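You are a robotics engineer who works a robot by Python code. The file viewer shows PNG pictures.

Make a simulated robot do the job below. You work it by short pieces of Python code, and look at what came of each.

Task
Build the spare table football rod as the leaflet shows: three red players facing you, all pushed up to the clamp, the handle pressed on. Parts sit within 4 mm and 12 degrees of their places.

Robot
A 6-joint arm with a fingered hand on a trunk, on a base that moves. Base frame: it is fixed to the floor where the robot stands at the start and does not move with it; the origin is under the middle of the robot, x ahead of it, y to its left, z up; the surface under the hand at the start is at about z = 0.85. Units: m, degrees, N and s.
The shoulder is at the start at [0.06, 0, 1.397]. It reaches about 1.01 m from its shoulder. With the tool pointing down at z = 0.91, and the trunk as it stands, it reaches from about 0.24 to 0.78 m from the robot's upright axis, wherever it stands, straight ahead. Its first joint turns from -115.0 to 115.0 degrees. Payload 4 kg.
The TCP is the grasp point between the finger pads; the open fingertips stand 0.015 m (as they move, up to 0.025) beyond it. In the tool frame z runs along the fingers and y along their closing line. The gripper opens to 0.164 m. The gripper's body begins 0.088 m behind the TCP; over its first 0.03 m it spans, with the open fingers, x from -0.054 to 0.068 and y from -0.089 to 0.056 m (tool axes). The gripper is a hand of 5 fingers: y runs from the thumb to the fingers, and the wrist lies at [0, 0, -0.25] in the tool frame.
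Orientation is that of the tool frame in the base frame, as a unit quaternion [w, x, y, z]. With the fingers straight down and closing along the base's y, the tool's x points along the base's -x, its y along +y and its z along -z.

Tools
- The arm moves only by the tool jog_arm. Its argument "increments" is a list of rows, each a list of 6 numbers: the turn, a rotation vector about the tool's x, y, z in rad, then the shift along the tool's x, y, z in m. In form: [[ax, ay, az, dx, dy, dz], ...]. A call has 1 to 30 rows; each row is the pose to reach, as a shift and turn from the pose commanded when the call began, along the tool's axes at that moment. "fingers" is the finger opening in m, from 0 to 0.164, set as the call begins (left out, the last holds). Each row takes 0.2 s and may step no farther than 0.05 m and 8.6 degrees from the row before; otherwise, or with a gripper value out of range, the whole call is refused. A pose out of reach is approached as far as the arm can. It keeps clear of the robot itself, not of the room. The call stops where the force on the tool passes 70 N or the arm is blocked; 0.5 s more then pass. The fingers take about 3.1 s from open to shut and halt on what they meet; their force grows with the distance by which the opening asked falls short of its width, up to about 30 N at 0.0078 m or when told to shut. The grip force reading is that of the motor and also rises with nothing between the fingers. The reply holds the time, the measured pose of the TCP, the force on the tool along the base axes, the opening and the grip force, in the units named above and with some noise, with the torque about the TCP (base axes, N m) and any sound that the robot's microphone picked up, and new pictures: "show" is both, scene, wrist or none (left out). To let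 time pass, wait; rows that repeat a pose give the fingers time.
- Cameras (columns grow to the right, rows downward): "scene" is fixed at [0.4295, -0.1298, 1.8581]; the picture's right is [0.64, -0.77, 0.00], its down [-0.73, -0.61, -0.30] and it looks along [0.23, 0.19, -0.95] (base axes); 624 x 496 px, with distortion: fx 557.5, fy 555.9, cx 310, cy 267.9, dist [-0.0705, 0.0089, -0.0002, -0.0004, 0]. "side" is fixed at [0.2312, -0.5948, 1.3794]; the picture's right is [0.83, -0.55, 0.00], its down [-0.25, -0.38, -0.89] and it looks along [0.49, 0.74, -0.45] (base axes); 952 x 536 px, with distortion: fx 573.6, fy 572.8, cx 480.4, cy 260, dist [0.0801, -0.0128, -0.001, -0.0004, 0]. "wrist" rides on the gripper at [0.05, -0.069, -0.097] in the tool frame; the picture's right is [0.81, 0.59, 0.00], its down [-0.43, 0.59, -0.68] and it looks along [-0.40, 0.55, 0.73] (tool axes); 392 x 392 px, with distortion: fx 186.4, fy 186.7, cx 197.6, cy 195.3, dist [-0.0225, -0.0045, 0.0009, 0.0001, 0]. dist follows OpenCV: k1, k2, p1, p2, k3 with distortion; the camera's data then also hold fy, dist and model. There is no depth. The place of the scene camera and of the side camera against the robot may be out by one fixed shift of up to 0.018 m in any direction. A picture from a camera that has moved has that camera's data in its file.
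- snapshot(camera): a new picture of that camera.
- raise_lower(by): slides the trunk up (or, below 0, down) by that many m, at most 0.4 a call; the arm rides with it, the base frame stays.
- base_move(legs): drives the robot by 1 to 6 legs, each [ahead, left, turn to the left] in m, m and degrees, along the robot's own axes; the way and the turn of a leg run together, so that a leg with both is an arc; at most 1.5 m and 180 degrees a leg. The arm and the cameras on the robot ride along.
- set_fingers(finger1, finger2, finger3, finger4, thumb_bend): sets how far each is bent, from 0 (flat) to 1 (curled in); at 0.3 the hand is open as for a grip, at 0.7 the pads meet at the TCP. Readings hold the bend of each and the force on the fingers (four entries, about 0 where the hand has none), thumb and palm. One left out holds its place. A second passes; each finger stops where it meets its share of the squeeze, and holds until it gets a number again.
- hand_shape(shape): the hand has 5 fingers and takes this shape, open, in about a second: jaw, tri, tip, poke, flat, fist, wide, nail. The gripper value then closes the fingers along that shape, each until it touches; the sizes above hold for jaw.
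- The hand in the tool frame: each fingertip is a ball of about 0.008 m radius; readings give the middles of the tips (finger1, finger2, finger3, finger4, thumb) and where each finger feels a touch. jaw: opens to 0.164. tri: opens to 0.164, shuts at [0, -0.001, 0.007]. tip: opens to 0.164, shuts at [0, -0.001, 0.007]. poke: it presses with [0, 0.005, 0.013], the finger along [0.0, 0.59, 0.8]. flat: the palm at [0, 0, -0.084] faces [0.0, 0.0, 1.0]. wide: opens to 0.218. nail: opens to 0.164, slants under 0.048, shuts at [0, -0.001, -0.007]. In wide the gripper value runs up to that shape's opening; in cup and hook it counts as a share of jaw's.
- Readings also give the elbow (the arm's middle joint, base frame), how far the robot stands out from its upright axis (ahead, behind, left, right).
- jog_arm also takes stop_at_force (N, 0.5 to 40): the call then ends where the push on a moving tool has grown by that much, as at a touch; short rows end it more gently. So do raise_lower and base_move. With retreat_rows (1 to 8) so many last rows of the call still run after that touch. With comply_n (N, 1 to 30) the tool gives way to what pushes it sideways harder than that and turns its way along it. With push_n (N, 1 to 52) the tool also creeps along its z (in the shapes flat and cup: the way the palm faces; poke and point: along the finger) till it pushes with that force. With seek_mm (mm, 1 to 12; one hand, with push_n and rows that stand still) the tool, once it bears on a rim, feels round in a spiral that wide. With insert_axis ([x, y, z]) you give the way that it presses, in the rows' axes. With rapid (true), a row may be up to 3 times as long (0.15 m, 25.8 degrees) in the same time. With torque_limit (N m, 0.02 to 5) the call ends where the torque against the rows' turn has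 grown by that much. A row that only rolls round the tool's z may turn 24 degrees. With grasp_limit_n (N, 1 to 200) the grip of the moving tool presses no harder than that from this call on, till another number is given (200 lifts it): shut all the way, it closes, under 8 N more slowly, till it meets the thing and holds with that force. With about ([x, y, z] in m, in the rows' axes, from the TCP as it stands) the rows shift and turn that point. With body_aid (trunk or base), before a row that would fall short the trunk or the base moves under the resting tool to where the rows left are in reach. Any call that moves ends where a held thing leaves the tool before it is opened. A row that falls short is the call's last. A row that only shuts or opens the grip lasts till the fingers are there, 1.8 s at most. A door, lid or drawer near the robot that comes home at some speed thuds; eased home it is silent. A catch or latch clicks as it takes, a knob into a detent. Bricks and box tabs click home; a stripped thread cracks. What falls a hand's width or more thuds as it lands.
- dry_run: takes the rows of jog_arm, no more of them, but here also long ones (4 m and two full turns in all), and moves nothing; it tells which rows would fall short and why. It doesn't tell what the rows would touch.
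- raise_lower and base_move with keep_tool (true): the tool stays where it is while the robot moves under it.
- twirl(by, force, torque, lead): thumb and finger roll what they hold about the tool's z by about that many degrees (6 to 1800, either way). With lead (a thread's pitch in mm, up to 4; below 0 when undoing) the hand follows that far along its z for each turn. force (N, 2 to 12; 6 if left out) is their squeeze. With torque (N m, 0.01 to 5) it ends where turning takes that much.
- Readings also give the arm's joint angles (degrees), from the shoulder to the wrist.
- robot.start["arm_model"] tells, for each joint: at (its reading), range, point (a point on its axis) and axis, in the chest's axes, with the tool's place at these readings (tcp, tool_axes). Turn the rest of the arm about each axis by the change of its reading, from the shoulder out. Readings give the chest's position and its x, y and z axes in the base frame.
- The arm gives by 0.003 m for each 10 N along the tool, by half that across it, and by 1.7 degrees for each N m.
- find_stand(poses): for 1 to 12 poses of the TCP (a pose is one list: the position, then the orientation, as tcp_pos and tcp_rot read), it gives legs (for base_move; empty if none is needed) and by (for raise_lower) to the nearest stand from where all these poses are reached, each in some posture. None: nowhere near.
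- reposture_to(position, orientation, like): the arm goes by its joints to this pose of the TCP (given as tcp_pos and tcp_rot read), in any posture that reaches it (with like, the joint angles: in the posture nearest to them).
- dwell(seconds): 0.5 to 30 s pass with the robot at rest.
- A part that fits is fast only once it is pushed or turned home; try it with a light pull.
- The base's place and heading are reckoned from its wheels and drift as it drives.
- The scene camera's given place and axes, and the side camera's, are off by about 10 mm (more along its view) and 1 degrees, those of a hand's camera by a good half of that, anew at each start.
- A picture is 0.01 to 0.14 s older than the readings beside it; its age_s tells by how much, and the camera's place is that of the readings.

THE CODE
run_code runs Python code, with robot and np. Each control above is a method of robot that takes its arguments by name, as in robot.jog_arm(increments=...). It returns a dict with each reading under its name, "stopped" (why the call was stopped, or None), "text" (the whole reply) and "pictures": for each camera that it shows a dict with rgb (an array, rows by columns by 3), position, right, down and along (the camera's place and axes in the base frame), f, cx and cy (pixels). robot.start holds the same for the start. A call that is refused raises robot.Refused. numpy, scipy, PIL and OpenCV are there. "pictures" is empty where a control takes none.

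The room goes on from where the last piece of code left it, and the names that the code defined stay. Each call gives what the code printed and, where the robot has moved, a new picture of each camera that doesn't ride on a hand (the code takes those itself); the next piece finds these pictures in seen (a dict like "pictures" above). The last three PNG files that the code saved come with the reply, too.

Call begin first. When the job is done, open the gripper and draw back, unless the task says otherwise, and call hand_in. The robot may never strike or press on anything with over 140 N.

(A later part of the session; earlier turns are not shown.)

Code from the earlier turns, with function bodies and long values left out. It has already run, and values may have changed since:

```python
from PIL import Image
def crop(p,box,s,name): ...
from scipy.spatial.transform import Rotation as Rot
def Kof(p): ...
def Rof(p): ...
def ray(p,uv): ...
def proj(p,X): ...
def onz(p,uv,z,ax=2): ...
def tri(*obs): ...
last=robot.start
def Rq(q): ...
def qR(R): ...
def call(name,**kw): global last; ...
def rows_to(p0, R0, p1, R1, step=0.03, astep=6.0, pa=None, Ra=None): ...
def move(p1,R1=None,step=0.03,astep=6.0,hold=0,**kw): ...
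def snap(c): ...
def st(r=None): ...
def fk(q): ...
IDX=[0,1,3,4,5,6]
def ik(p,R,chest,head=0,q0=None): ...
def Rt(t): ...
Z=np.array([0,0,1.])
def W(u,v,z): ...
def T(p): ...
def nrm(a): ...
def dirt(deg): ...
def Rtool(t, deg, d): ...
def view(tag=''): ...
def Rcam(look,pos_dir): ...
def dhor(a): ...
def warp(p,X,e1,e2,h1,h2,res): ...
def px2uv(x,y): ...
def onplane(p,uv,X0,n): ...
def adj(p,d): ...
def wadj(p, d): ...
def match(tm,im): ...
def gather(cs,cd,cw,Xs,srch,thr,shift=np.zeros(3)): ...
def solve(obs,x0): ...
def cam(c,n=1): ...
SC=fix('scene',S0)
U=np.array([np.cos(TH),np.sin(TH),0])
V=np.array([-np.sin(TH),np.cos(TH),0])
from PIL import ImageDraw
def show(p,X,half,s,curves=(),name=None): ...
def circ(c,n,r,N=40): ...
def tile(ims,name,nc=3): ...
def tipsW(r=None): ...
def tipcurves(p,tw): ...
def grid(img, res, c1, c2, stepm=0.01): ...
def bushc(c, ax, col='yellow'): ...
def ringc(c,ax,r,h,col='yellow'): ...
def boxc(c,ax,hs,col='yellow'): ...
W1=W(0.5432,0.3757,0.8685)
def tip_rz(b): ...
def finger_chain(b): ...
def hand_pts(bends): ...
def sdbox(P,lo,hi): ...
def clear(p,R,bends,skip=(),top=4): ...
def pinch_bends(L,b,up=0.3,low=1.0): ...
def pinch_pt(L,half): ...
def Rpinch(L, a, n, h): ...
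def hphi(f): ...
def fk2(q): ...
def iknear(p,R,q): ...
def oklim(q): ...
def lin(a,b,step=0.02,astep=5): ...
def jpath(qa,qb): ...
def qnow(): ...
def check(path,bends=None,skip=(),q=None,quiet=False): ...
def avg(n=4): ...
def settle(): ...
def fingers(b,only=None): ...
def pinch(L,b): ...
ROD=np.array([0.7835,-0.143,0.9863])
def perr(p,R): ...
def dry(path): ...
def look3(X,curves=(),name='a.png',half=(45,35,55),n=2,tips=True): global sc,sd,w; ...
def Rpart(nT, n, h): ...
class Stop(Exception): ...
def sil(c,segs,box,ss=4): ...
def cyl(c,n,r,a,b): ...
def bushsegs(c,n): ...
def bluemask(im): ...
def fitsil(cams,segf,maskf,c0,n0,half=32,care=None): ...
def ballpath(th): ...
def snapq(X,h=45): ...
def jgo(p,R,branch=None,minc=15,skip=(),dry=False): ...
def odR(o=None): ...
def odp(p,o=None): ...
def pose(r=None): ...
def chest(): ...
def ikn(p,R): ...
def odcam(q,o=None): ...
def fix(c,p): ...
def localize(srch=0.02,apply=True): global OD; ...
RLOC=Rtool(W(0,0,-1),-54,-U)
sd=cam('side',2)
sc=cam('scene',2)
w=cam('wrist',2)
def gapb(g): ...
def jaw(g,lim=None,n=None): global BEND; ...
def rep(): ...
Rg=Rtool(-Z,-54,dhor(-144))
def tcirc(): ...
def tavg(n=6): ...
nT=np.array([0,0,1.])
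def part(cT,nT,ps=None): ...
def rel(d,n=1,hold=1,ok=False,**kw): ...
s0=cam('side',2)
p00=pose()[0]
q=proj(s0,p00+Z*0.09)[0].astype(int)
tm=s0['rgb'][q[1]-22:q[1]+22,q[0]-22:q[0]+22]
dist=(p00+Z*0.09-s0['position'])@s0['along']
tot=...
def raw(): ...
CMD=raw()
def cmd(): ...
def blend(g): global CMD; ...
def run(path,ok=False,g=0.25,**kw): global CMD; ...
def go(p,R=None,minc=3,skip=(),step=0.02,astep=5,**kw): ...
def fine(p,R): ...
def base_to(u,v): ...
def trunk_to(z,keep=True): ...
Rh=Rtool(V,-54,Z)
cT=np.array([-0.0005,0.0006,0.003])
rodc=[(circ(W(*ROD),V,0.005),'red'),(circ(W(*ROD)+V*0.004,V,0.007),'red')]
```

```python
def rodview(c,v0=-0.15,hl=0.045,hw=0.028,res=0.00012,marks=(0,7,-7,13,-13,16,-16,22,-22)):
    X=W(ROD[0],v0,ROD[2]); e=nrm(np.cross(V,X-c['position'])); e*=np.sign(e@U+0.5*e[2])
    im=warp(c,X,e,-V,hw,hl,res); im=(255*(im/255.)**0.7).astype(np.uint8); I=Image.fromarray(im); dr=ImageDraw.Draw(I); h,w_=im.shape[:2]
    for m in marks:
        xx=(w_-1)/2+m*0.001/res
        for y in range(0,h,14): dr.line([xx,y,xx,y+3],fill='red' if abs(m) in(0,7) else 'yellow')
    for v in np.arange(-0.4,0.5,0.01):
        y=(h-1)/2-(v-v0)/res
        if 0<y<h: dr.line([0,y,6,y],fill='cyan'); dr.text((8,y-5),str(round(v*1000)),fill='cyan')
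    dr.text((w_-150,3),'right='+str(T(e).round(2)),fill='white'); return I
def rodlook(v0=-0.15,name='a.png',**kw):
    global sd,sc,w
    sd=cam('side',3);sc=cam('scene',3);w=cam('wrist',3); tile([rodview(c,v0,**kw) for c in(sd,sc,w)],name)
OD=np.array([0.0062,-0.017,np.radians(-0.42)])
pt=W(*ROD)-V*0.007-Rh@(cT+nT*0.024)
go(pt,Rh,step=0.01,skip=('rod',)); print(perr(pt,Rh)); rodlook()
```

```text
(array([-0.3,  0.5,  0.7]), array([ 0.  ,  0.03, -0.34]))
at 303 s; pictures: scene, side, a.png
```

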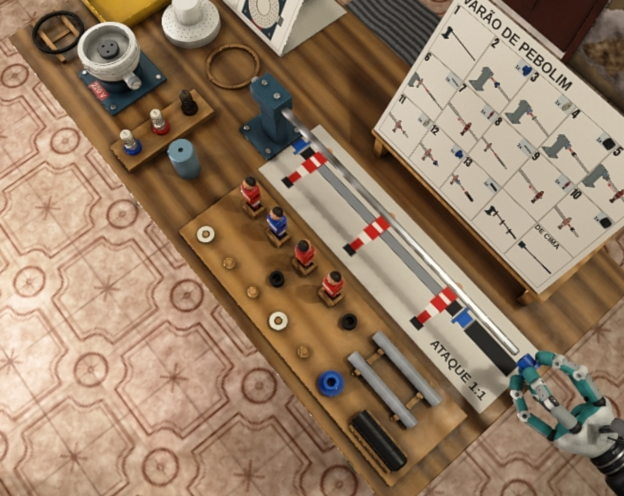

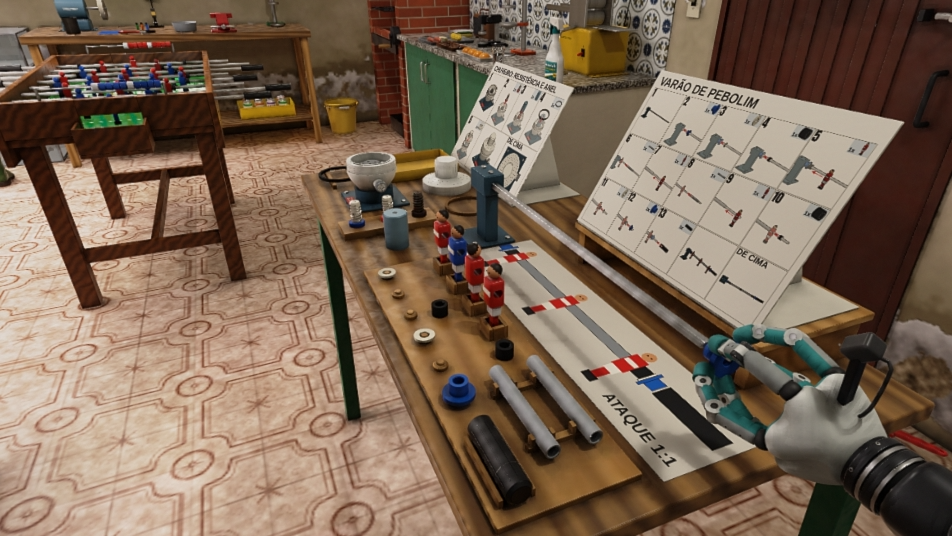

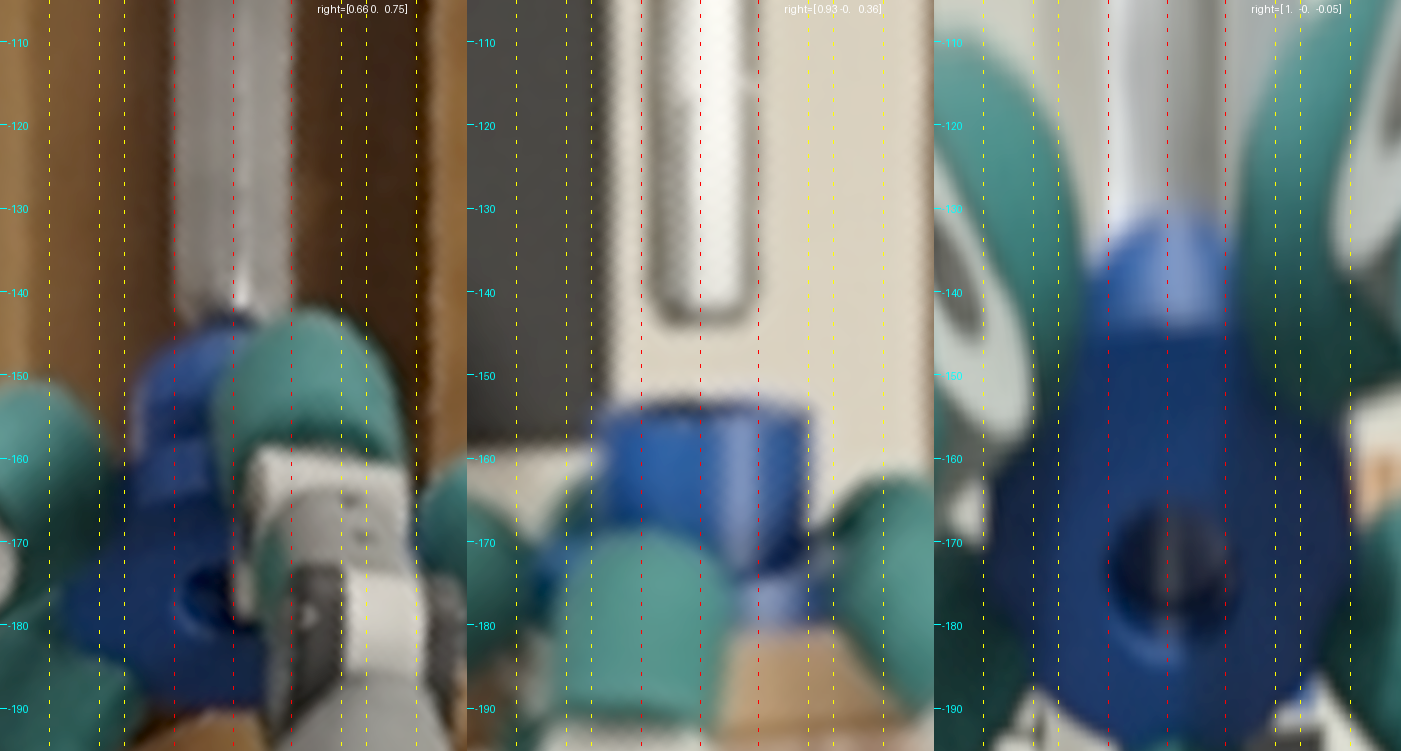

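```python
ROD[1]=-0.144
def slide(d,step=0.002,F=5,**kw):
    p,R=cmd(); r=run(lin((p,R),(p+d,R),step),ok=True,g=0,stop_at_force=F,**kw); call('dwell',seconds=0.5)
    print('at',T(pose()[0]),'F',T(last['mean force']).round(1),'ff',last['finger forces']); return r
p,R=cmd(); run([(p-Z*0.0012,R)]*2,g=0)
r=slide(V*0.025,0.002)
if not r['stopped']: r=slide(V*0.04,0.004)
rodlook(-0.13)
```

```text
at [ 0.7827 -0.1521  0.9851] F [-0.2 -0.4  0.1] ff [6.3, 7.0, 7.7, 6.3, 7.3, 0.0]
at [ 0.7834 -0.1131  0.9857] F [-1.1 -0.3 -2.1] ff [8.3, 9.5, 10.9, 9.6, 11.1, 0.0]
at 310 s; pictures: scene, side, a.png
```

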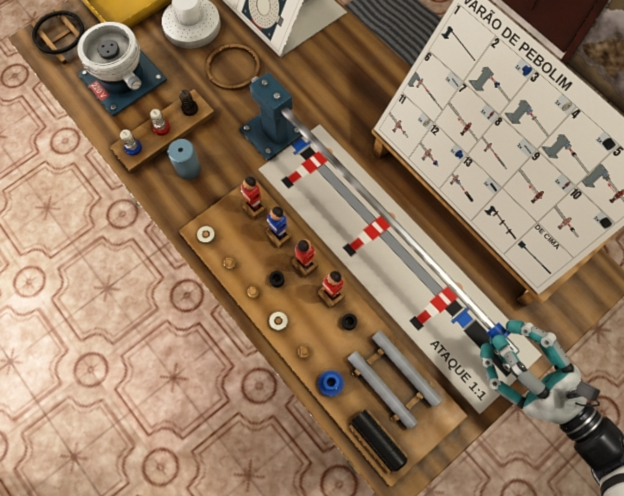

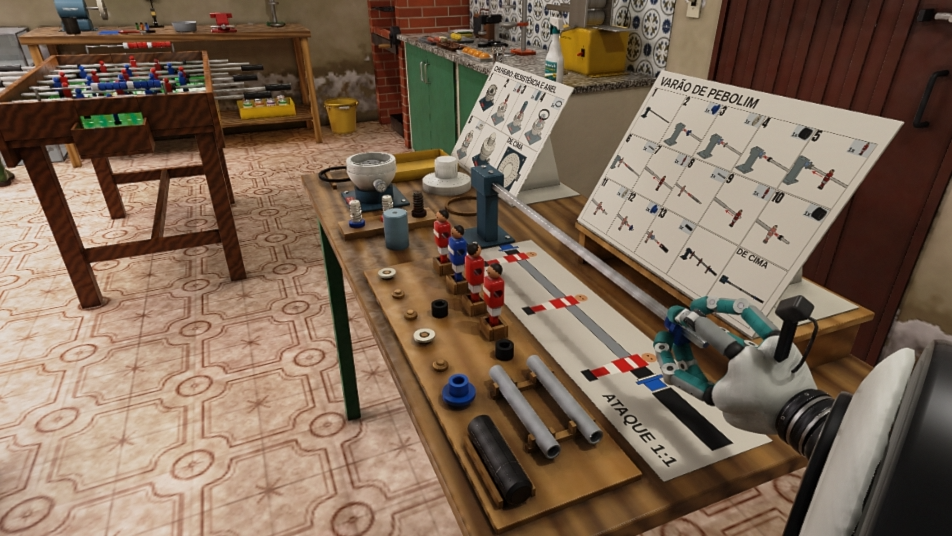

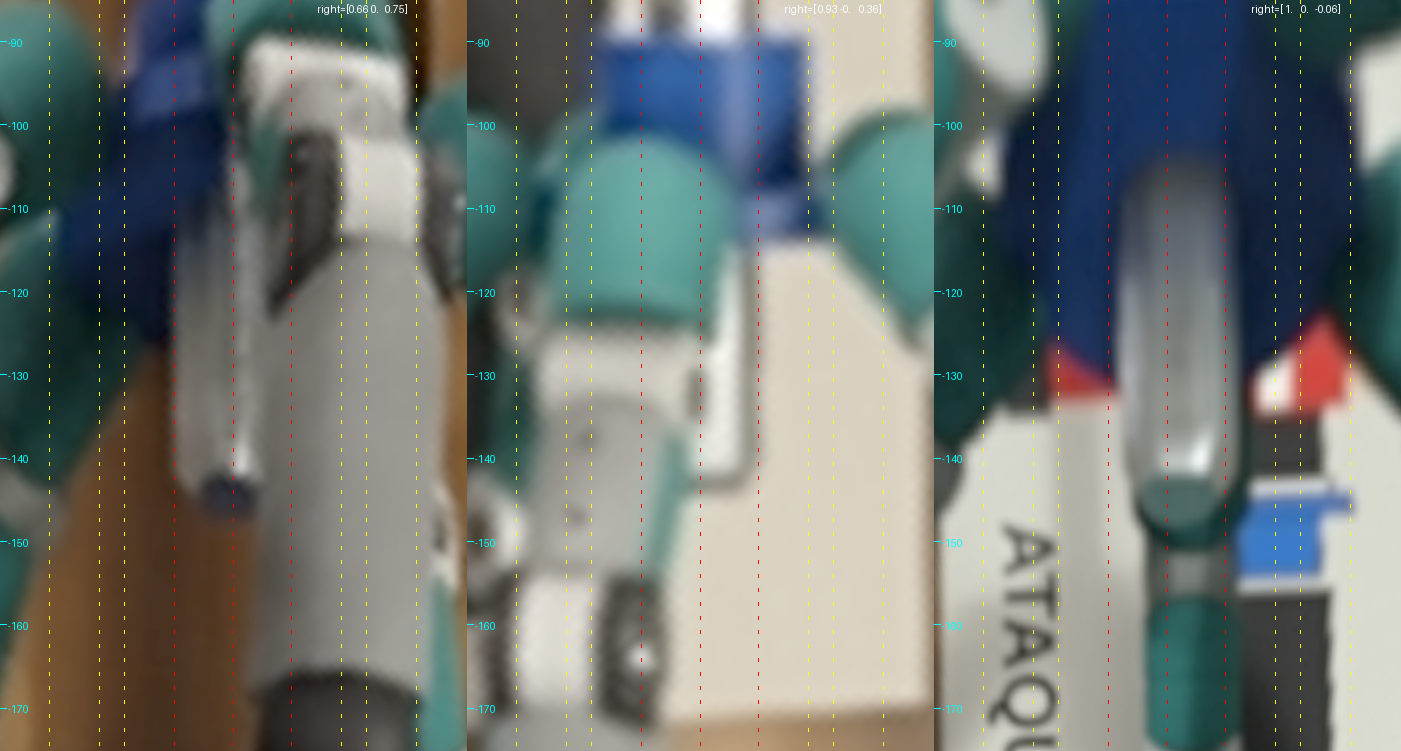

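```python
r=slide(V*0.02,0.004)
jaw(0.066); rep()
p,R=cmd(); go(W(ROD[0],-0.2,ROD[2]),R,step=0.015,skip=('rod',))
def toA():
    jgo(W(0.70,-0.27,1.10),Rtool(W(0,0.7,-0.7),-54,Z),0)
    jgo(W(0.66,-0.47,1.12),RLOC,0)
    trunk_to(1.33)
    base_to(0.12,0.0)
    jgo(W(0.68,0.1,1.12),RLOC,0); localize(0.03)
toA()
for L in(1,3):
    for a in(45,55):
        for f in(10,25):
            R=Rpinch(L,a,-V,hphi(f))
            for v in(-0.125,0.2,0.39): p=W(ROD[0],v,ROD[2])-R@pinch_pt(L,0.018); print(L,a,f,v,ikn(p,R),clear(p,R,pinch_bends(L,0.648),top=3))
```

```text
at [ 0.7841 -0.0927  0.9862] F [-1.1  0.5 -0. ] ff [6.3, 7.2, 7.6, 7.2, 8.5, 0.1]
gap 0.0664 gf 0.2 ff [0.0, 0.1, 0.0, 0.0, 0.0, 0.0] F [-0.27, 0.36, -0.05] r [0.0412 0.0402 0.0409 0.0415 0.0407] z [0.0077 0.0057 0.0068 0.0068 0.0058] 
 touch None
jgo 8 [-13.  27.  95.  55.  52.  44.] ((35, 'f2.2'), 'rod')
jgo 16 [-12.  15.  98.   0.  67. -14.] ((160, 'f2.2'), 'rod')
chest z 1.331 tcp [ 0.6605 -0.4696  1.1184] [-11.9, 27.4, 0.0, 107.2, 0.1, 45.3, -13.8]
base [ 0.115  -0.0031  0.    ] 1.2 tcp [0.6482 0.2117 1.1188]
jgo 4 [  1.  28. 107.   0.  45. -26.] ((121, 'f2.2'), 'pC')
localize 11 pts, rms px 0.19 dx dy mm [  9.9 -17.9] yaw -0.79
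1 45 10 -0.125 [array([  40.,   69.,   65.,   46.,   71., -113.]), array([  40.,   69.,   65., -134.,  -71.,   67.])] [('rod', (0, 'f3.2')), ('table', (61, 'f5.2')), ('tube2', (71, 'f5.2'))]
1 45 10 0.2 [array([  11.,   59.,   88.,   69.,   49., -113.]), array([  11.,   59.,   88., -111.,  -49.,   67.])] [('rod', (0, 'f2.1')), ('pD', (32, 'cam')), ('shelf', (41, 'f4.2'))]
1 45 10 0.39 [array([  -8.,   62.,   81.,   77.,   40., -103.]), array([  -8.,   62.,   81., -103.,  -40.,   77.])] [('rod', (0, 'f2.1')), ('clamp', (19, 'f1.2')), ('pBlue', (24, 'cam'))]
1 45 25 -0.125 [array([  42.,   66.,   76.,   57.,   64., -134.]), array([  42.,   66.,   76., -123.,  -64.,   46.])] [('rod', (0, 'f3.2')), ('table', (52, 'f5.2')), ('shelf', (69, 'f4.2'))]
1 45 25 0.2 [array([  11.,   57.,   97.,   89.,   45., -142.]), array([ 11.,  57.,  97., -91., -45.,  38.])] [('rod', (0, 'f2.1')), ('pD', (13, 'cam')), ('shelf', (35, 'f4.2'))]
1 45 25 0.39 [array([  -9.,   60.,   90.,  103.,   35., -137.]), array([ -9.,  60.,  90., -77., -35.,  43.])] [('pBlue', (-2, 'cam')), ('rod', (0, 'f2.1')), ('clamp', (19, 'f1.2'))]
1 55 10 -0.125 [array([  38.,   63.,   74.,   42.,   60., -111.]), array([  38.,   63.,   74., -138.,  -60.,   69.])] [('rod', (0, 'f3.2')), ('table', (71, 'f5.2')), ('tube2', (79, 'f5.2'))]
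1 55 10 0.2 [array([   7.,   55.,   91.,   62.,   40., -105.]), array([   7.,   55.,   91., -118.,  -40.,   75.])] [('rod', (0, 'f3.2')), ('pD', (41, 'cam')), ('shelf', (44, 'f4.2'))]
1 55 10 0.39 [array([-11.,  59.,  81.,  63.,  33., -88.]), array([ -11.,   59.,   81., -117.,  -33.,   92.])] [('rod', (0, 'f3.2')), ('clamp', (19, 'f3.2')), ('pBlue', (39, 'cam'))]
1 55 25 -0.125 [array([  40.,   59.,   85.,   58.,   52., -135.]), array([  40.,   59.,   85., -122.,  -52.,   45.])] [('rod', (0, 'f3.2')), ('table', (61, 'f5.2')), ('shelf', (82, 'f4.2'))]
1 55 25 0.2 [array([   7.,   52.,  101.,   91.,   33., -141.]), array([  7.,  52., 101., -89., -33.,  39.])] [('rod', (0, 'f3.2')), ('pD', (14, 'cam')), ('shelf', (44, 'f4.2'))]
1 55 25 0.39 [array([ -13.,   56.,   92.,  100.,   23., -131.]), array([-13.,  56.,  92., -80., -23.,  49.])] [('rod', (0, 'f3.2')), ('pBlue', (10, 'cam')), ('clamp', (19, 'f1.2'))]
3 45 10 -0.125 [array([ 40.,  69.,  65.,  46.,  71., 103.]), array([  40.,   69.,   65., -134.,  -71.,  -77.])] [('rod', (0, 'f5.2')), ('table', (61, 'f2.2')), ('tube2', (71, 'f2.2'))]
3 45 10 0.2 [array([ 11.,  59.,  88.,  69.,  49., 103.]), array([  11.,   59.,   88., -111.,  -49.,  -77.])] [('rod', (0, 'f4.1')), ('shelf', (41, 'f1.2')), ('leaf', (45, 'f1.2'))]
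3 45 10 0.39 [array([ -8.,  62.,  81.,  77.,  40., 113.]), array([  -8.,   62.,   81., -103.,  -40.,  -67.])] [('rod', (0, 'f4.1')), ('clamp', (19, 'f3.2')), ('shelf', (41, 'f1.2'))]
3 45 25 -0.125 [array([42., 66., 76., 57., 64., 82.]), array([  42.,   66.,   76., -123.,  -64.,  -98.])] [('rod', (0, 'f5.2')), ('table', (52, 'f2.2')), ('shelf', (69, 'f1.2'))]
3 45 25 0.2 [array([11., 57., 97., 89., 45., 74.]), array([  11.,   57.,   97.,  -91.,  -45., -106.])] [('rod', (0, 'f4.1')), ('shelf', (35, 'f1.2')), ('leaf', (45, 'f1.2'))]
3 45 25 0.39 [array([ -9.,  60.,  90., 103.,  35.,  79.]), array([  -9.,   60.,   90.,  -77.,  -35., -101.])] [('rod', (0, 'f4.1')), ('clamp', (19, 'f3.2')), ('shelf', (36, 'f1.2'))]
3 55 10 -0.125 [array([ 38.,  63.,  74.,  42.,  60., 105.]), array([  38.,   63.,   74., -138.,  -60.,  -75.])] [('rod', (0, 'f5.2')), ('table', (71, 'f2.2')), ('tube2', (79, 'f2.2'))]
3 55 10 0.2 [array([  7.,  55.,  91.,  62.,  40., 111.]), array([   7.,   55.,   91., -118.,  -40.,  -69.])] [('rod', (0, 'f5.2')), ('shelf', (44, 'f1.2')), ('leaf', (51, 'f1.2'))]
3 55 10 0.39 [array([-11.,  59.,  81.,  63.,  33., 128.]), array([ -11.,   59.,   81., -117.,  -33.,  -52.])] [('rod', (0, 'f5.2')), ('clamp', (19, 'f3.2')), ('shelf', (44, 'f1.2'))]
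3 55 25 -0.125 [array([40., 59., 85., 58., 52., 81.]), array([  40.,   59.,   85., -122.,  -52.,  -99.])] [('rod', (0, 'f5.2')), ('table', (61, 'f2.2')), ('shelf', (82, 'f1.2'))]
3 55 25 0.2 [array([  7.,  52., 101.,  91.,  33.,  75.]), array([   7.,   52.,  101.,  -89.,  -33., -105.])] [('rod', (0, 'f5.2')), ('shelf', (44, 'f1.2')), ('pC', (48, 'f3.0'))]
3 55 25 0.39 [array([-13.,  56.,  92., 100.,  23.,  85.]), array([-13.,  56.,  92., -80., -23., -95.])] [('rod', (0, 'f5.2')), ('clamp', (19, 'f3.2')), ('shelf', (44, 'f1.2'))]
at 334 s; pictures: scene, side
```

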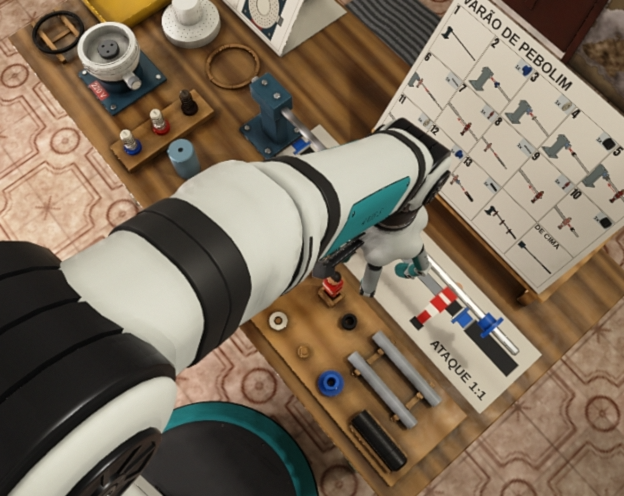

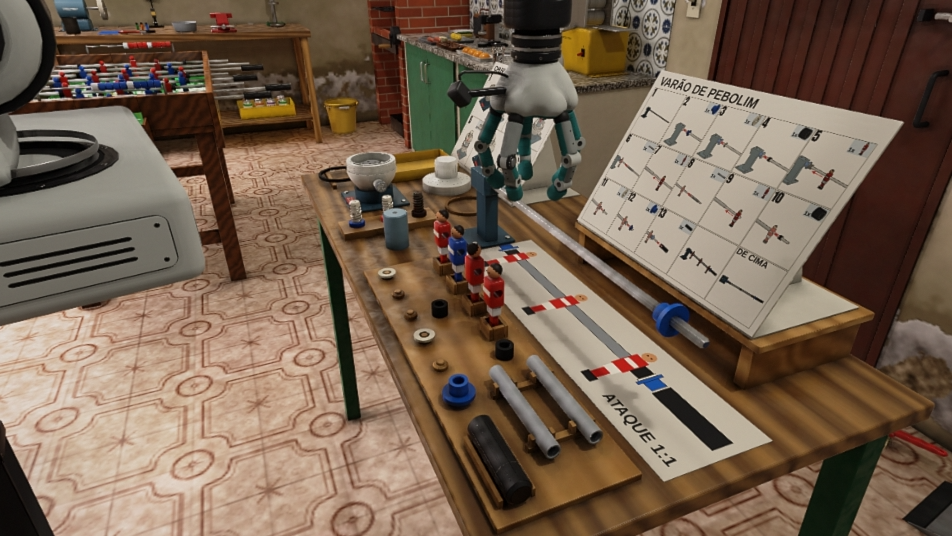

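```python
RP=Rpinch(3,58,-V,hphi(12))
def ppos(v): return W(ROD[0],v,ROD[2])-RP@pinch_pt(3,0.0175)
def pusher_on(v):
    jgo(ppos(v)-hphi(12)*0.11,RP,0)
    fingers(pinch_bends(3,0.60,up=0.35))
    go(ppos(v),RP,step=0.012,stop_at_force=4,minc=2); fine(ppos(v),RP)
    pinch(3,0.65); tw=T(tipsW())[[2,4]]; print('tips',((tw-[ROD[0],v,ROD[2]])*1000).round(1).tolist(),last['finger forces'])
def pusher_off():
    p,R=cmd(); run(lin((p,R),(p-V*0.012,R),0.004),g=0); pinch(3,0.60); p,R=cmd(); go(p-hphi(12)*0.11-V*0.02,R,minc=0)
pusher_on(-0.115)
r=slide(V*0.06,0.005,F=4)
rodlook(-0.05)
```

```text
jgo 30 [ 38.  45.  88.  40.  59. 107.] ((73, 'f2.2'), 'rod')
tips [[-19.1, 1.4, -3.7], [16.3, 0.4, 4.2]] [0.0, 0.0, 0.0, 0.0, 0.0, 0.1]
at [ 0.7834 -0.0624  0.9886] F [0.2 0.2 0.1] ff [0.1, 0.0, 0.0, 0.1, 0.0, 0.0]
at 357 s; pictures: scene, side, a.png
```

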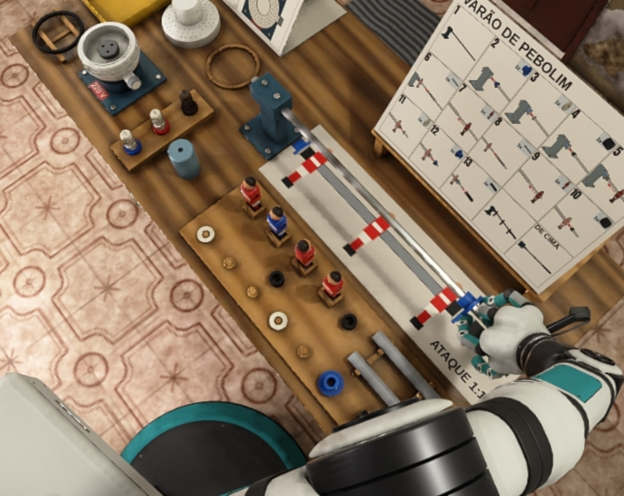

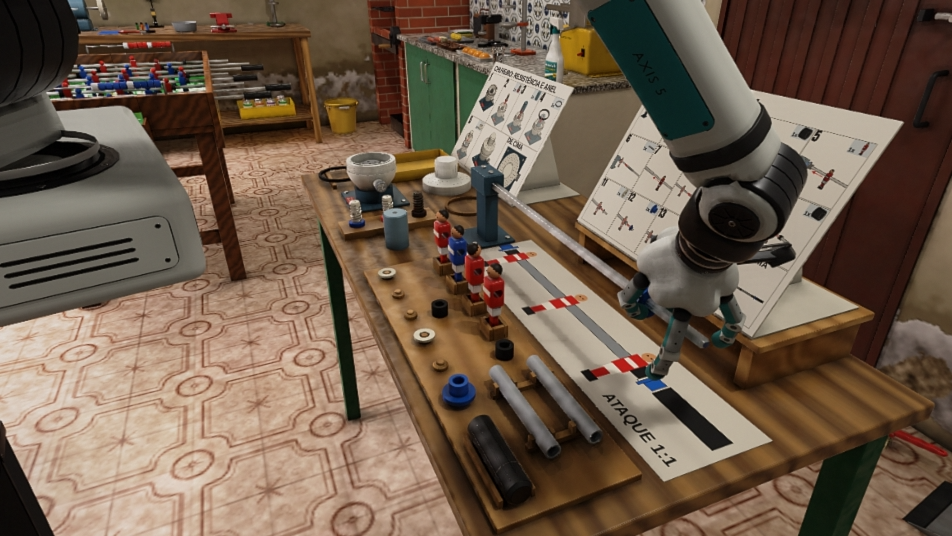

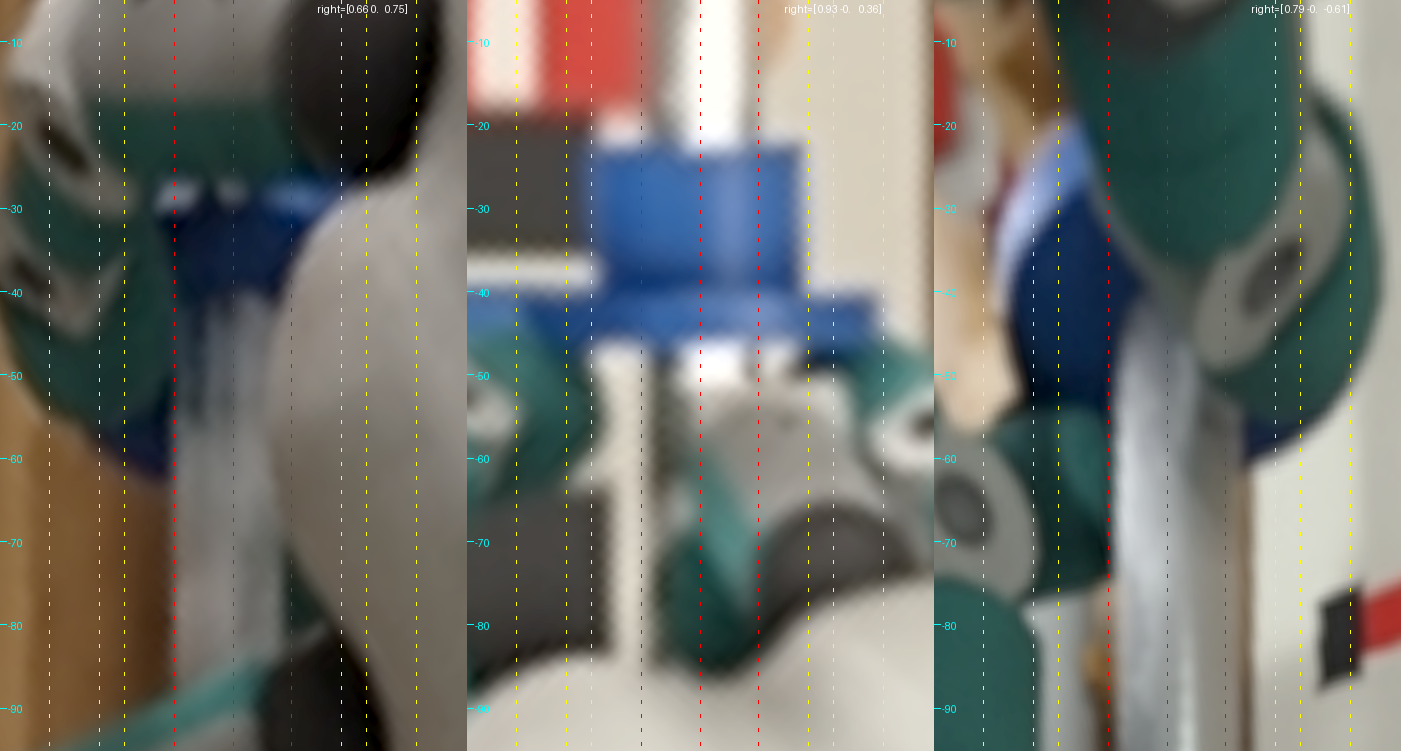

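```python
def pv(): p,R=pose(); return float((p+R@pinch_pt(3,0.0175))@V)
def push_to(vend,F=4,near=0.015):
    # vend: expected place of the part's rear face
    while True:
        v=float((cmd()[0]+RP@pinch_pt(3,0.0175))@V); tgt=vend-0.009-near
        if v>tgt-0.001: break
        r=go(ppos(min(v+0.15,tgt)),RP,step=0.006,minc=-2,stop_at_force=F+2,ok=True)
        print('v',round(pv(),4),'F',T(last.get('mean force',last['ft_force'])).round(1),last['finger forces'])
        if r['stopped']: return r
    r=slide(V*(near+0.012),0.0012,F=F); print('rear face at',round(pv()+0.009,4)); return r
push_to(0.395,near=0.02)
rodlook(0.395)
```

```text
v 0.0944 F [0.  0.5 0. ] [0.1, 0.1, 0.1, 0.1, 0.0, 0.0]
v 0.2456 F [0.  0.1 0.3] [0.0, 0.1, 0.1, 0.1, 0.0, 0.0]
v 0.3667 F [ 0.  -0.3 -0.1] [0.0, 0.0, 0.0, 0.1, 0.0, 0.0]
at [0.7816 0.3895 0.9892] F [-0.3 -0.1  0.6] ff [0.0, 0.0, 0.0, 0.0, 0.0, 0.0]
rear face at 0.4069
at 385 s; pictures: scene, side, a.png
```

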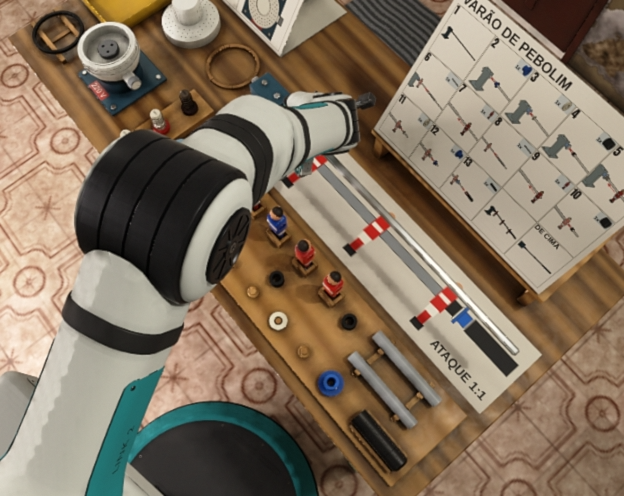

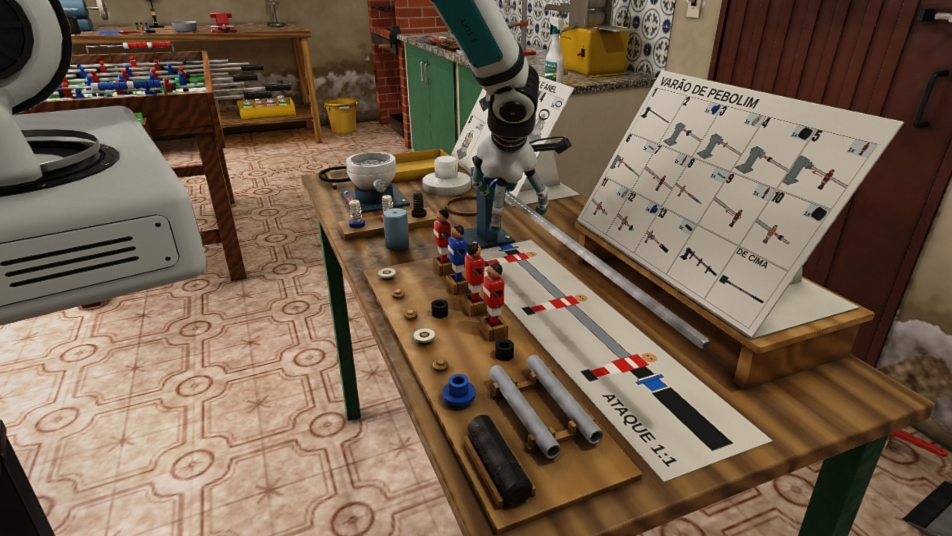

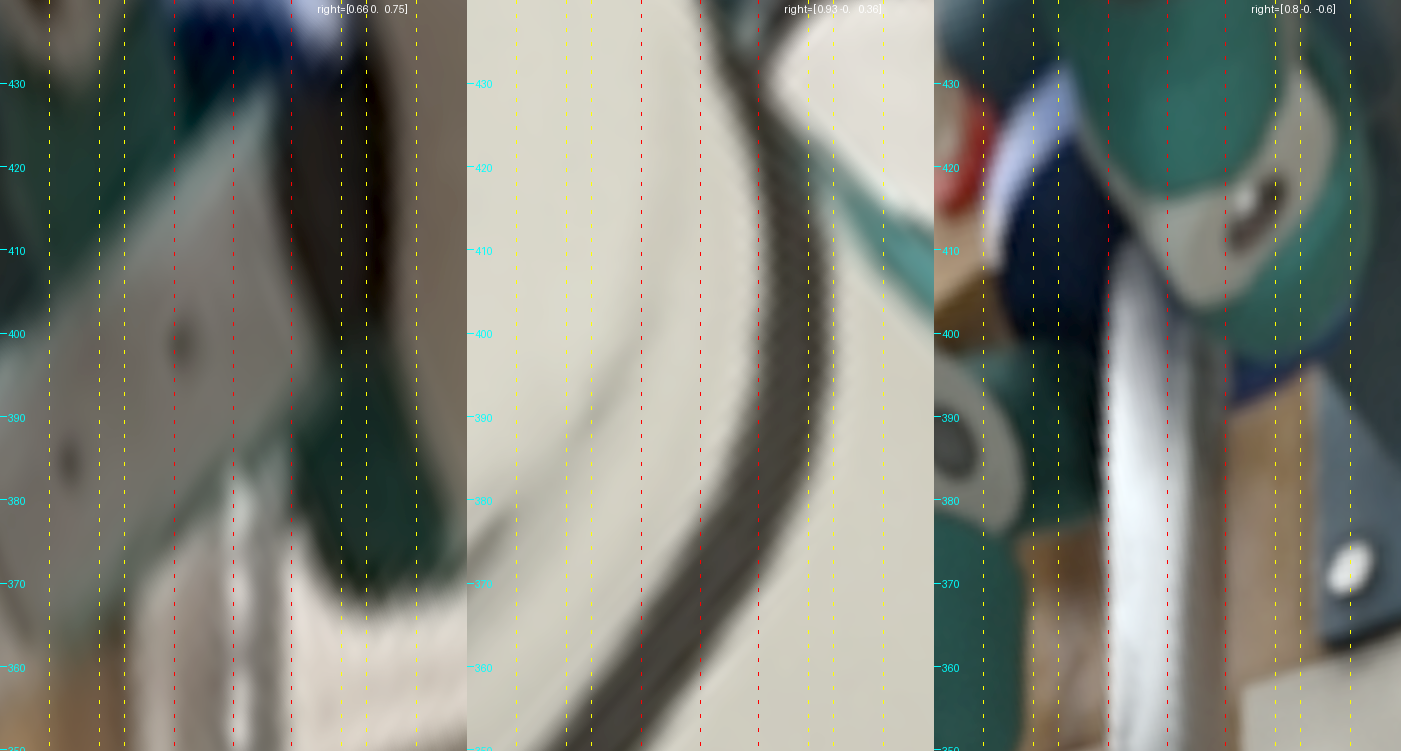

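```python
r=slide(V*0.008,0.0008,F=4); print('rear face at',pv()+0.009)
pusher_off()
go(cmd()[0]-V*0.2+Z*0.02)
sd=cam('side',3);sc=cam('scene',3); 
tile([rodview(SC,0.41),rodview(sc,0.41),rodview(sd,0.41)],'a.png')
```

```text
STOPPED jog_arm stopped in row 6: the force on the tool changed by as much as was asked; the commanded pose now lies on the row's line, as far along as the tool got
at [0.7821 0.3902 0.9885] F [-0.3 -2.9 -0. ] ff [0.1, 0.0, 0.4, 0.0, 2.4, 0.0]
rear face at 0.4076048486088077
STOPPED jog_arm stopped in row 3: the held thing left the tool; the commanded pose is now the measured one
Traceback (most recent call last):
  File "code43", line 3, in <module>
    pusher_off()
    ~~~~~~~~~~^^
  File "code41", line 10, in pusher_off
    p,R=cmd(); run(lin((p,R),(p-V*0.012,R),0.004),g=0); pinch(3,0.60); p,R=cmd(); go(p-hphi(12)*0.11-V*0.02,R,minc=0)
               ~~~^^^^^^^^^^^^^^^^^^^^^^^^^^^^^^^^^^^^
  File "code36", line 15, in run
    if not ok: raise Stop(r['stopped'])
               ^^^^^^^^^^^^^^^^^^^^^^^^
Stop: stopped in row 3: the held thing left the tool; the commanded pose is now the measured one
at 388 s; pictures: scene, side
```

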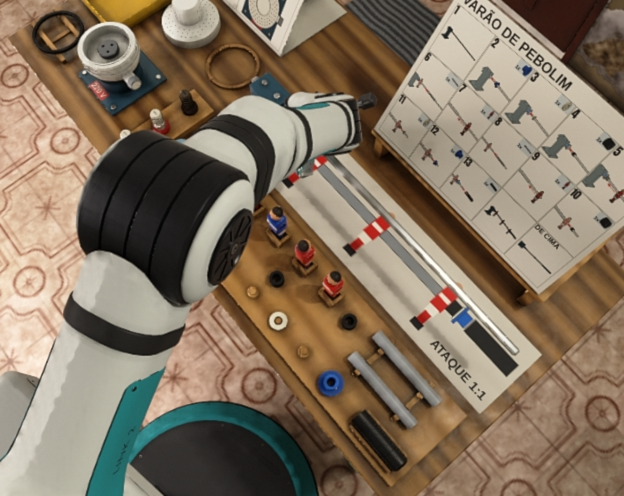

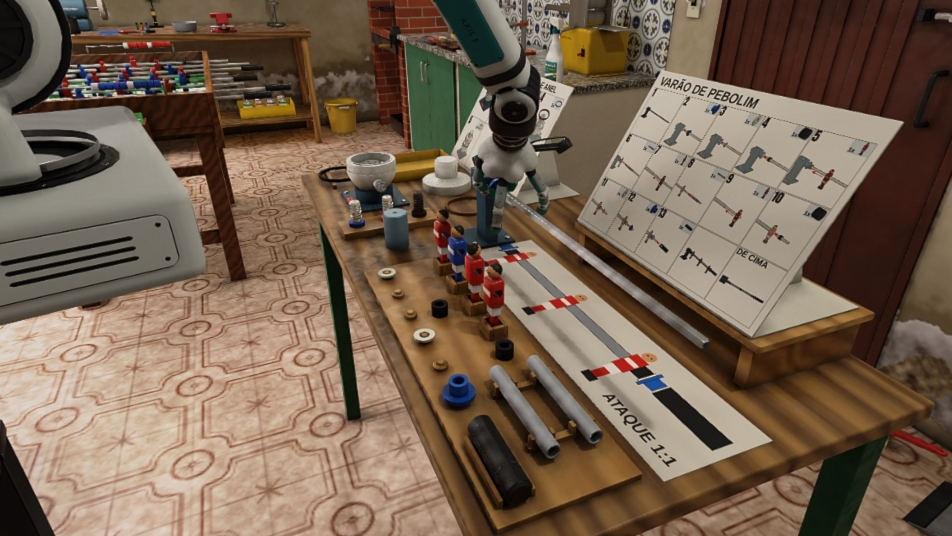

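```python
def pusher_off():
    p,R=cmd(); t=p-V*0.014
    for _ in range(3):
        if not run(lin(cmd(),(t,R),0.004),g=0,ok=True)['stopped']: break
    pinch(3,0.60); go(t-hphi(12)*0.11-V*0.02,R,minc=-2)
pusher_off()
call('hand_shape',shape='jaw'); jaw(0.052)
Rg=Rtool(-Z,-54,dhor(-144))
jgo(W(0.66,0.1,1.12),RLOC,0); localize()
jgo(W(0.543,0.376,1.05),Rg,0)
pg=W(0.5432,0.3757,0.877)
go(pg+Z*0.02,Rg); print(fine(pg+Z*0.02,Rg))
look3(W1,ringc(W1,Z,.016,.004),half=(40,30,55))
tile([rodview(SC,0.41),rodview(sc,0.41),rodview(sd,0.41)],'b.png')
```

```text
jgo 30 [  1.  25. 112.   0.  43. -26.] ((80, 'f2.2'), 'rod')
localize 11 pts, rms px 0.19 dx dy mm [  7.5 -19.9] yaw -0.74
jgo 11 [-34.  36. 106.   0.  38. -27.] ((70, 'f3.2'), 'pA')
(array([ 0.5,  0. , -1.1]), array([-0.11,  0.03, -0.3 ]))
at 412 s; pictures: scene, side, a.png, b.png
```

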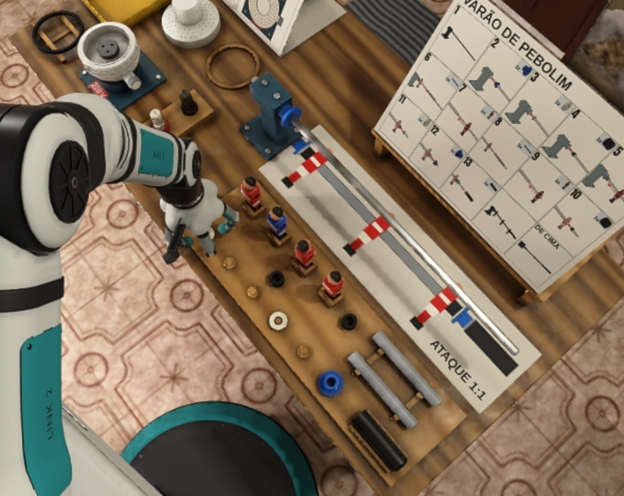

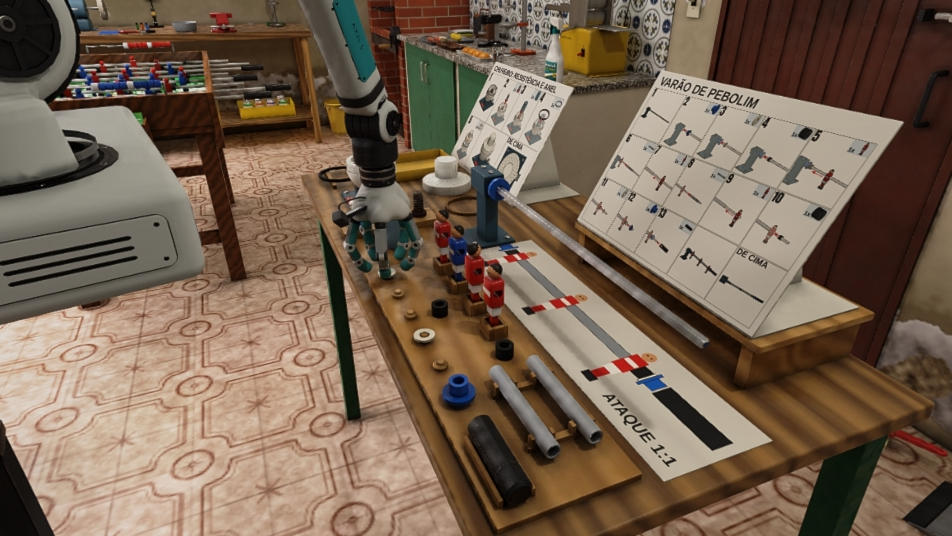

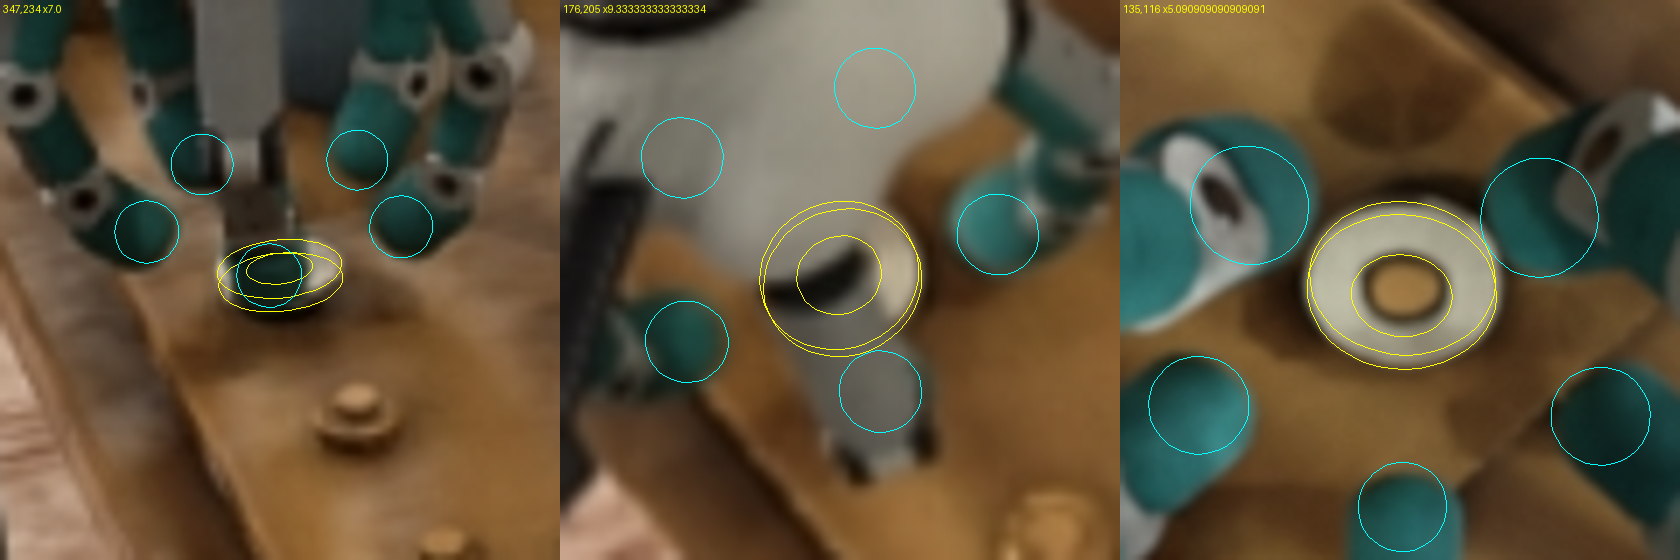

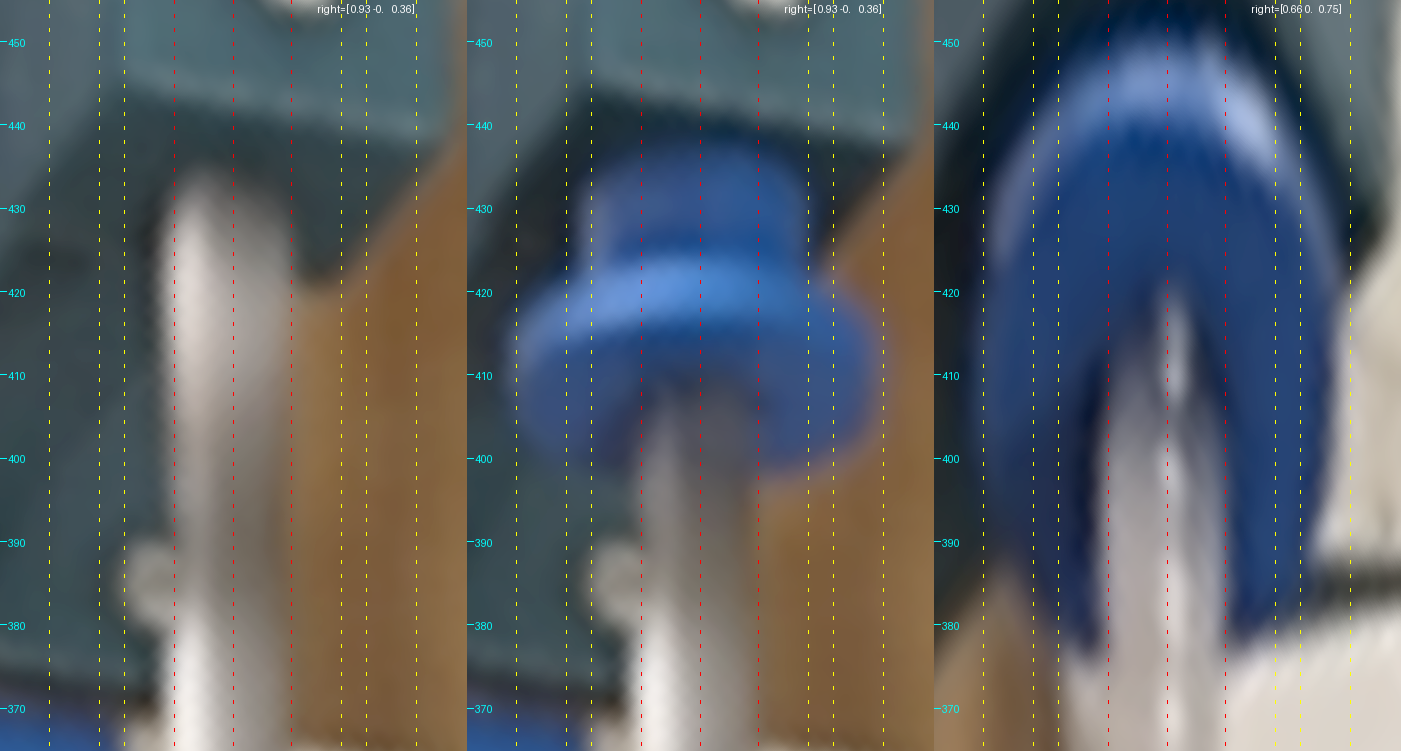

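```python
go(pg+Z*0.004,Rg,step=0.004,minc=-3,stop_at_force=3)
r=slide(-Z*0.010,0.0006,F=2.5); zt=pose()[0][2]; print('touch z',zt,cmd()[0][2]); rep()
```

```text
STOPPED jog_arm stopped in row 10: the force on the tool changed by as much as was asked; the commanded pose now lies on the row's line, as far along as the tool got
at [0.5422 0.3774 0.8752] F [ 0.1 -0.2  0.7] ff [0.1, 0.0, 0.2, 0.3, 0.1, 0.0]
touch z 0.8752 0.8753
gap 0.0539 gf 0.1 ff [0.1, 0.0, 0.2, 0.3, 0.1, 0.0] F [0.11, -0.2, 0.73] r [0.0336 0.0348 0.0343 0.034  0.0334] z [0.0057 0.0061 0.007  0.0072 0.0056] 
 touch [None, None, None, [-0.0301, -0.0101, 0.016], None]
at 417 s; pictures: scene, side
```

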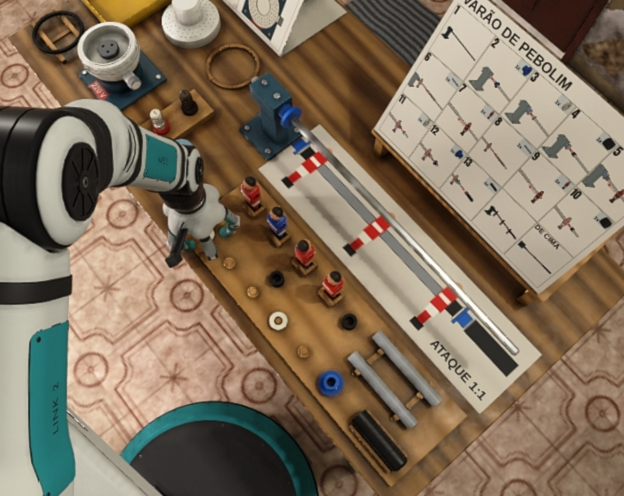

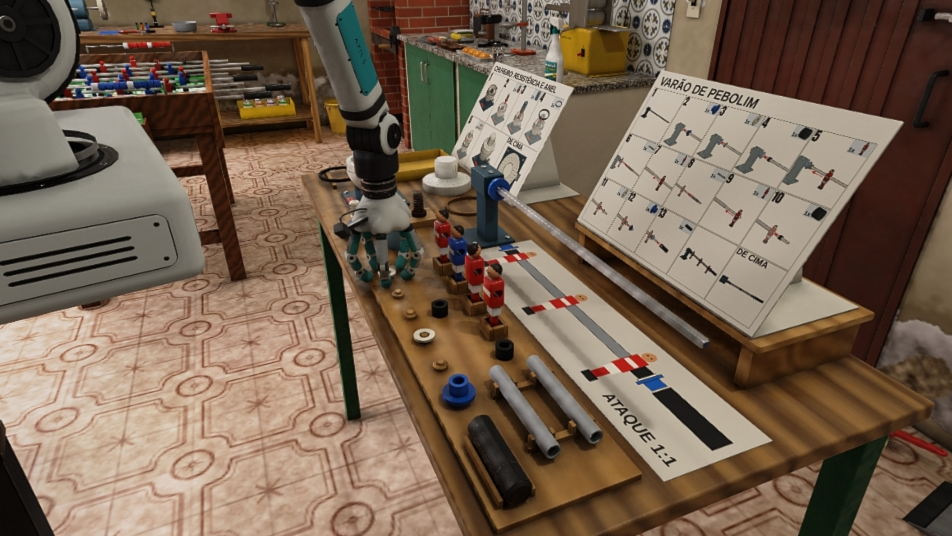

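```python
pg=W(0.5432,0.3757,0.8768)
run([(pg+Z*0.003,Rg),(pg,Rg),(pg,Rg)],g=0)
jaw(0.012,lim=10); rep()
go(pg+Z*0.012,Rg,step=0.003,minc=-3); rep()
go(pg+Z*0.035,Rg,step=0.008); tc,ts=tavg(4); print(tc,ts)
cT=np.r_[tc[:2],tc[2]+0.002]; nT=np.array([0,0,-1.])
look3(part(cT,nT)[0],ringc(*part(cT,nT),.016,.004),half=(40,30,45),tips=False)
```

```text
gap 0.0237 gf 9.7 ff [10.7, 9.7, 9.9, 8.8, 11.7, 0.1] F [-2.16, -0.79, 0.1] r [0.0213 0.0218 0.0207 0.0191 0.0204] z [0.0065 0.0056 0.0065 0.0059 0.007 ] 
 touch [[0.0152, -0.0045, 0.0071], [0.01, 0.0128, 0.006], [-0.009, 0.0122, 0.0074], [-0.0125, -0.0035, 0.0052], [-0.0007, -0.0145, 0.0068]]
gap 0.0237 gf 9.6 ff [9.8, 10.1, 10.4, 8.8, 11.3, 0.0] F [-0.2, 0.19, -0.03] r [0.022  0.0218 0.0207 0.0191 0.0204] z [0.0067 0.0056 0.0065 0.0059 0.007 ] 
 touch [[0.0149, -0.0038, 0.0071], [0.01, 0.0137, 0.0064], [-0.009, 0.0118, 0.0073], [-0.0135, -0.0038, 0.0063], [0.0002, -0.0144, 0.0064]]
[0.001  0.0004 0.0069 0.0151] [0.0001 0.0002 0.0001 0.0002]
at 425 s; pictures: scene, side, a.png
```

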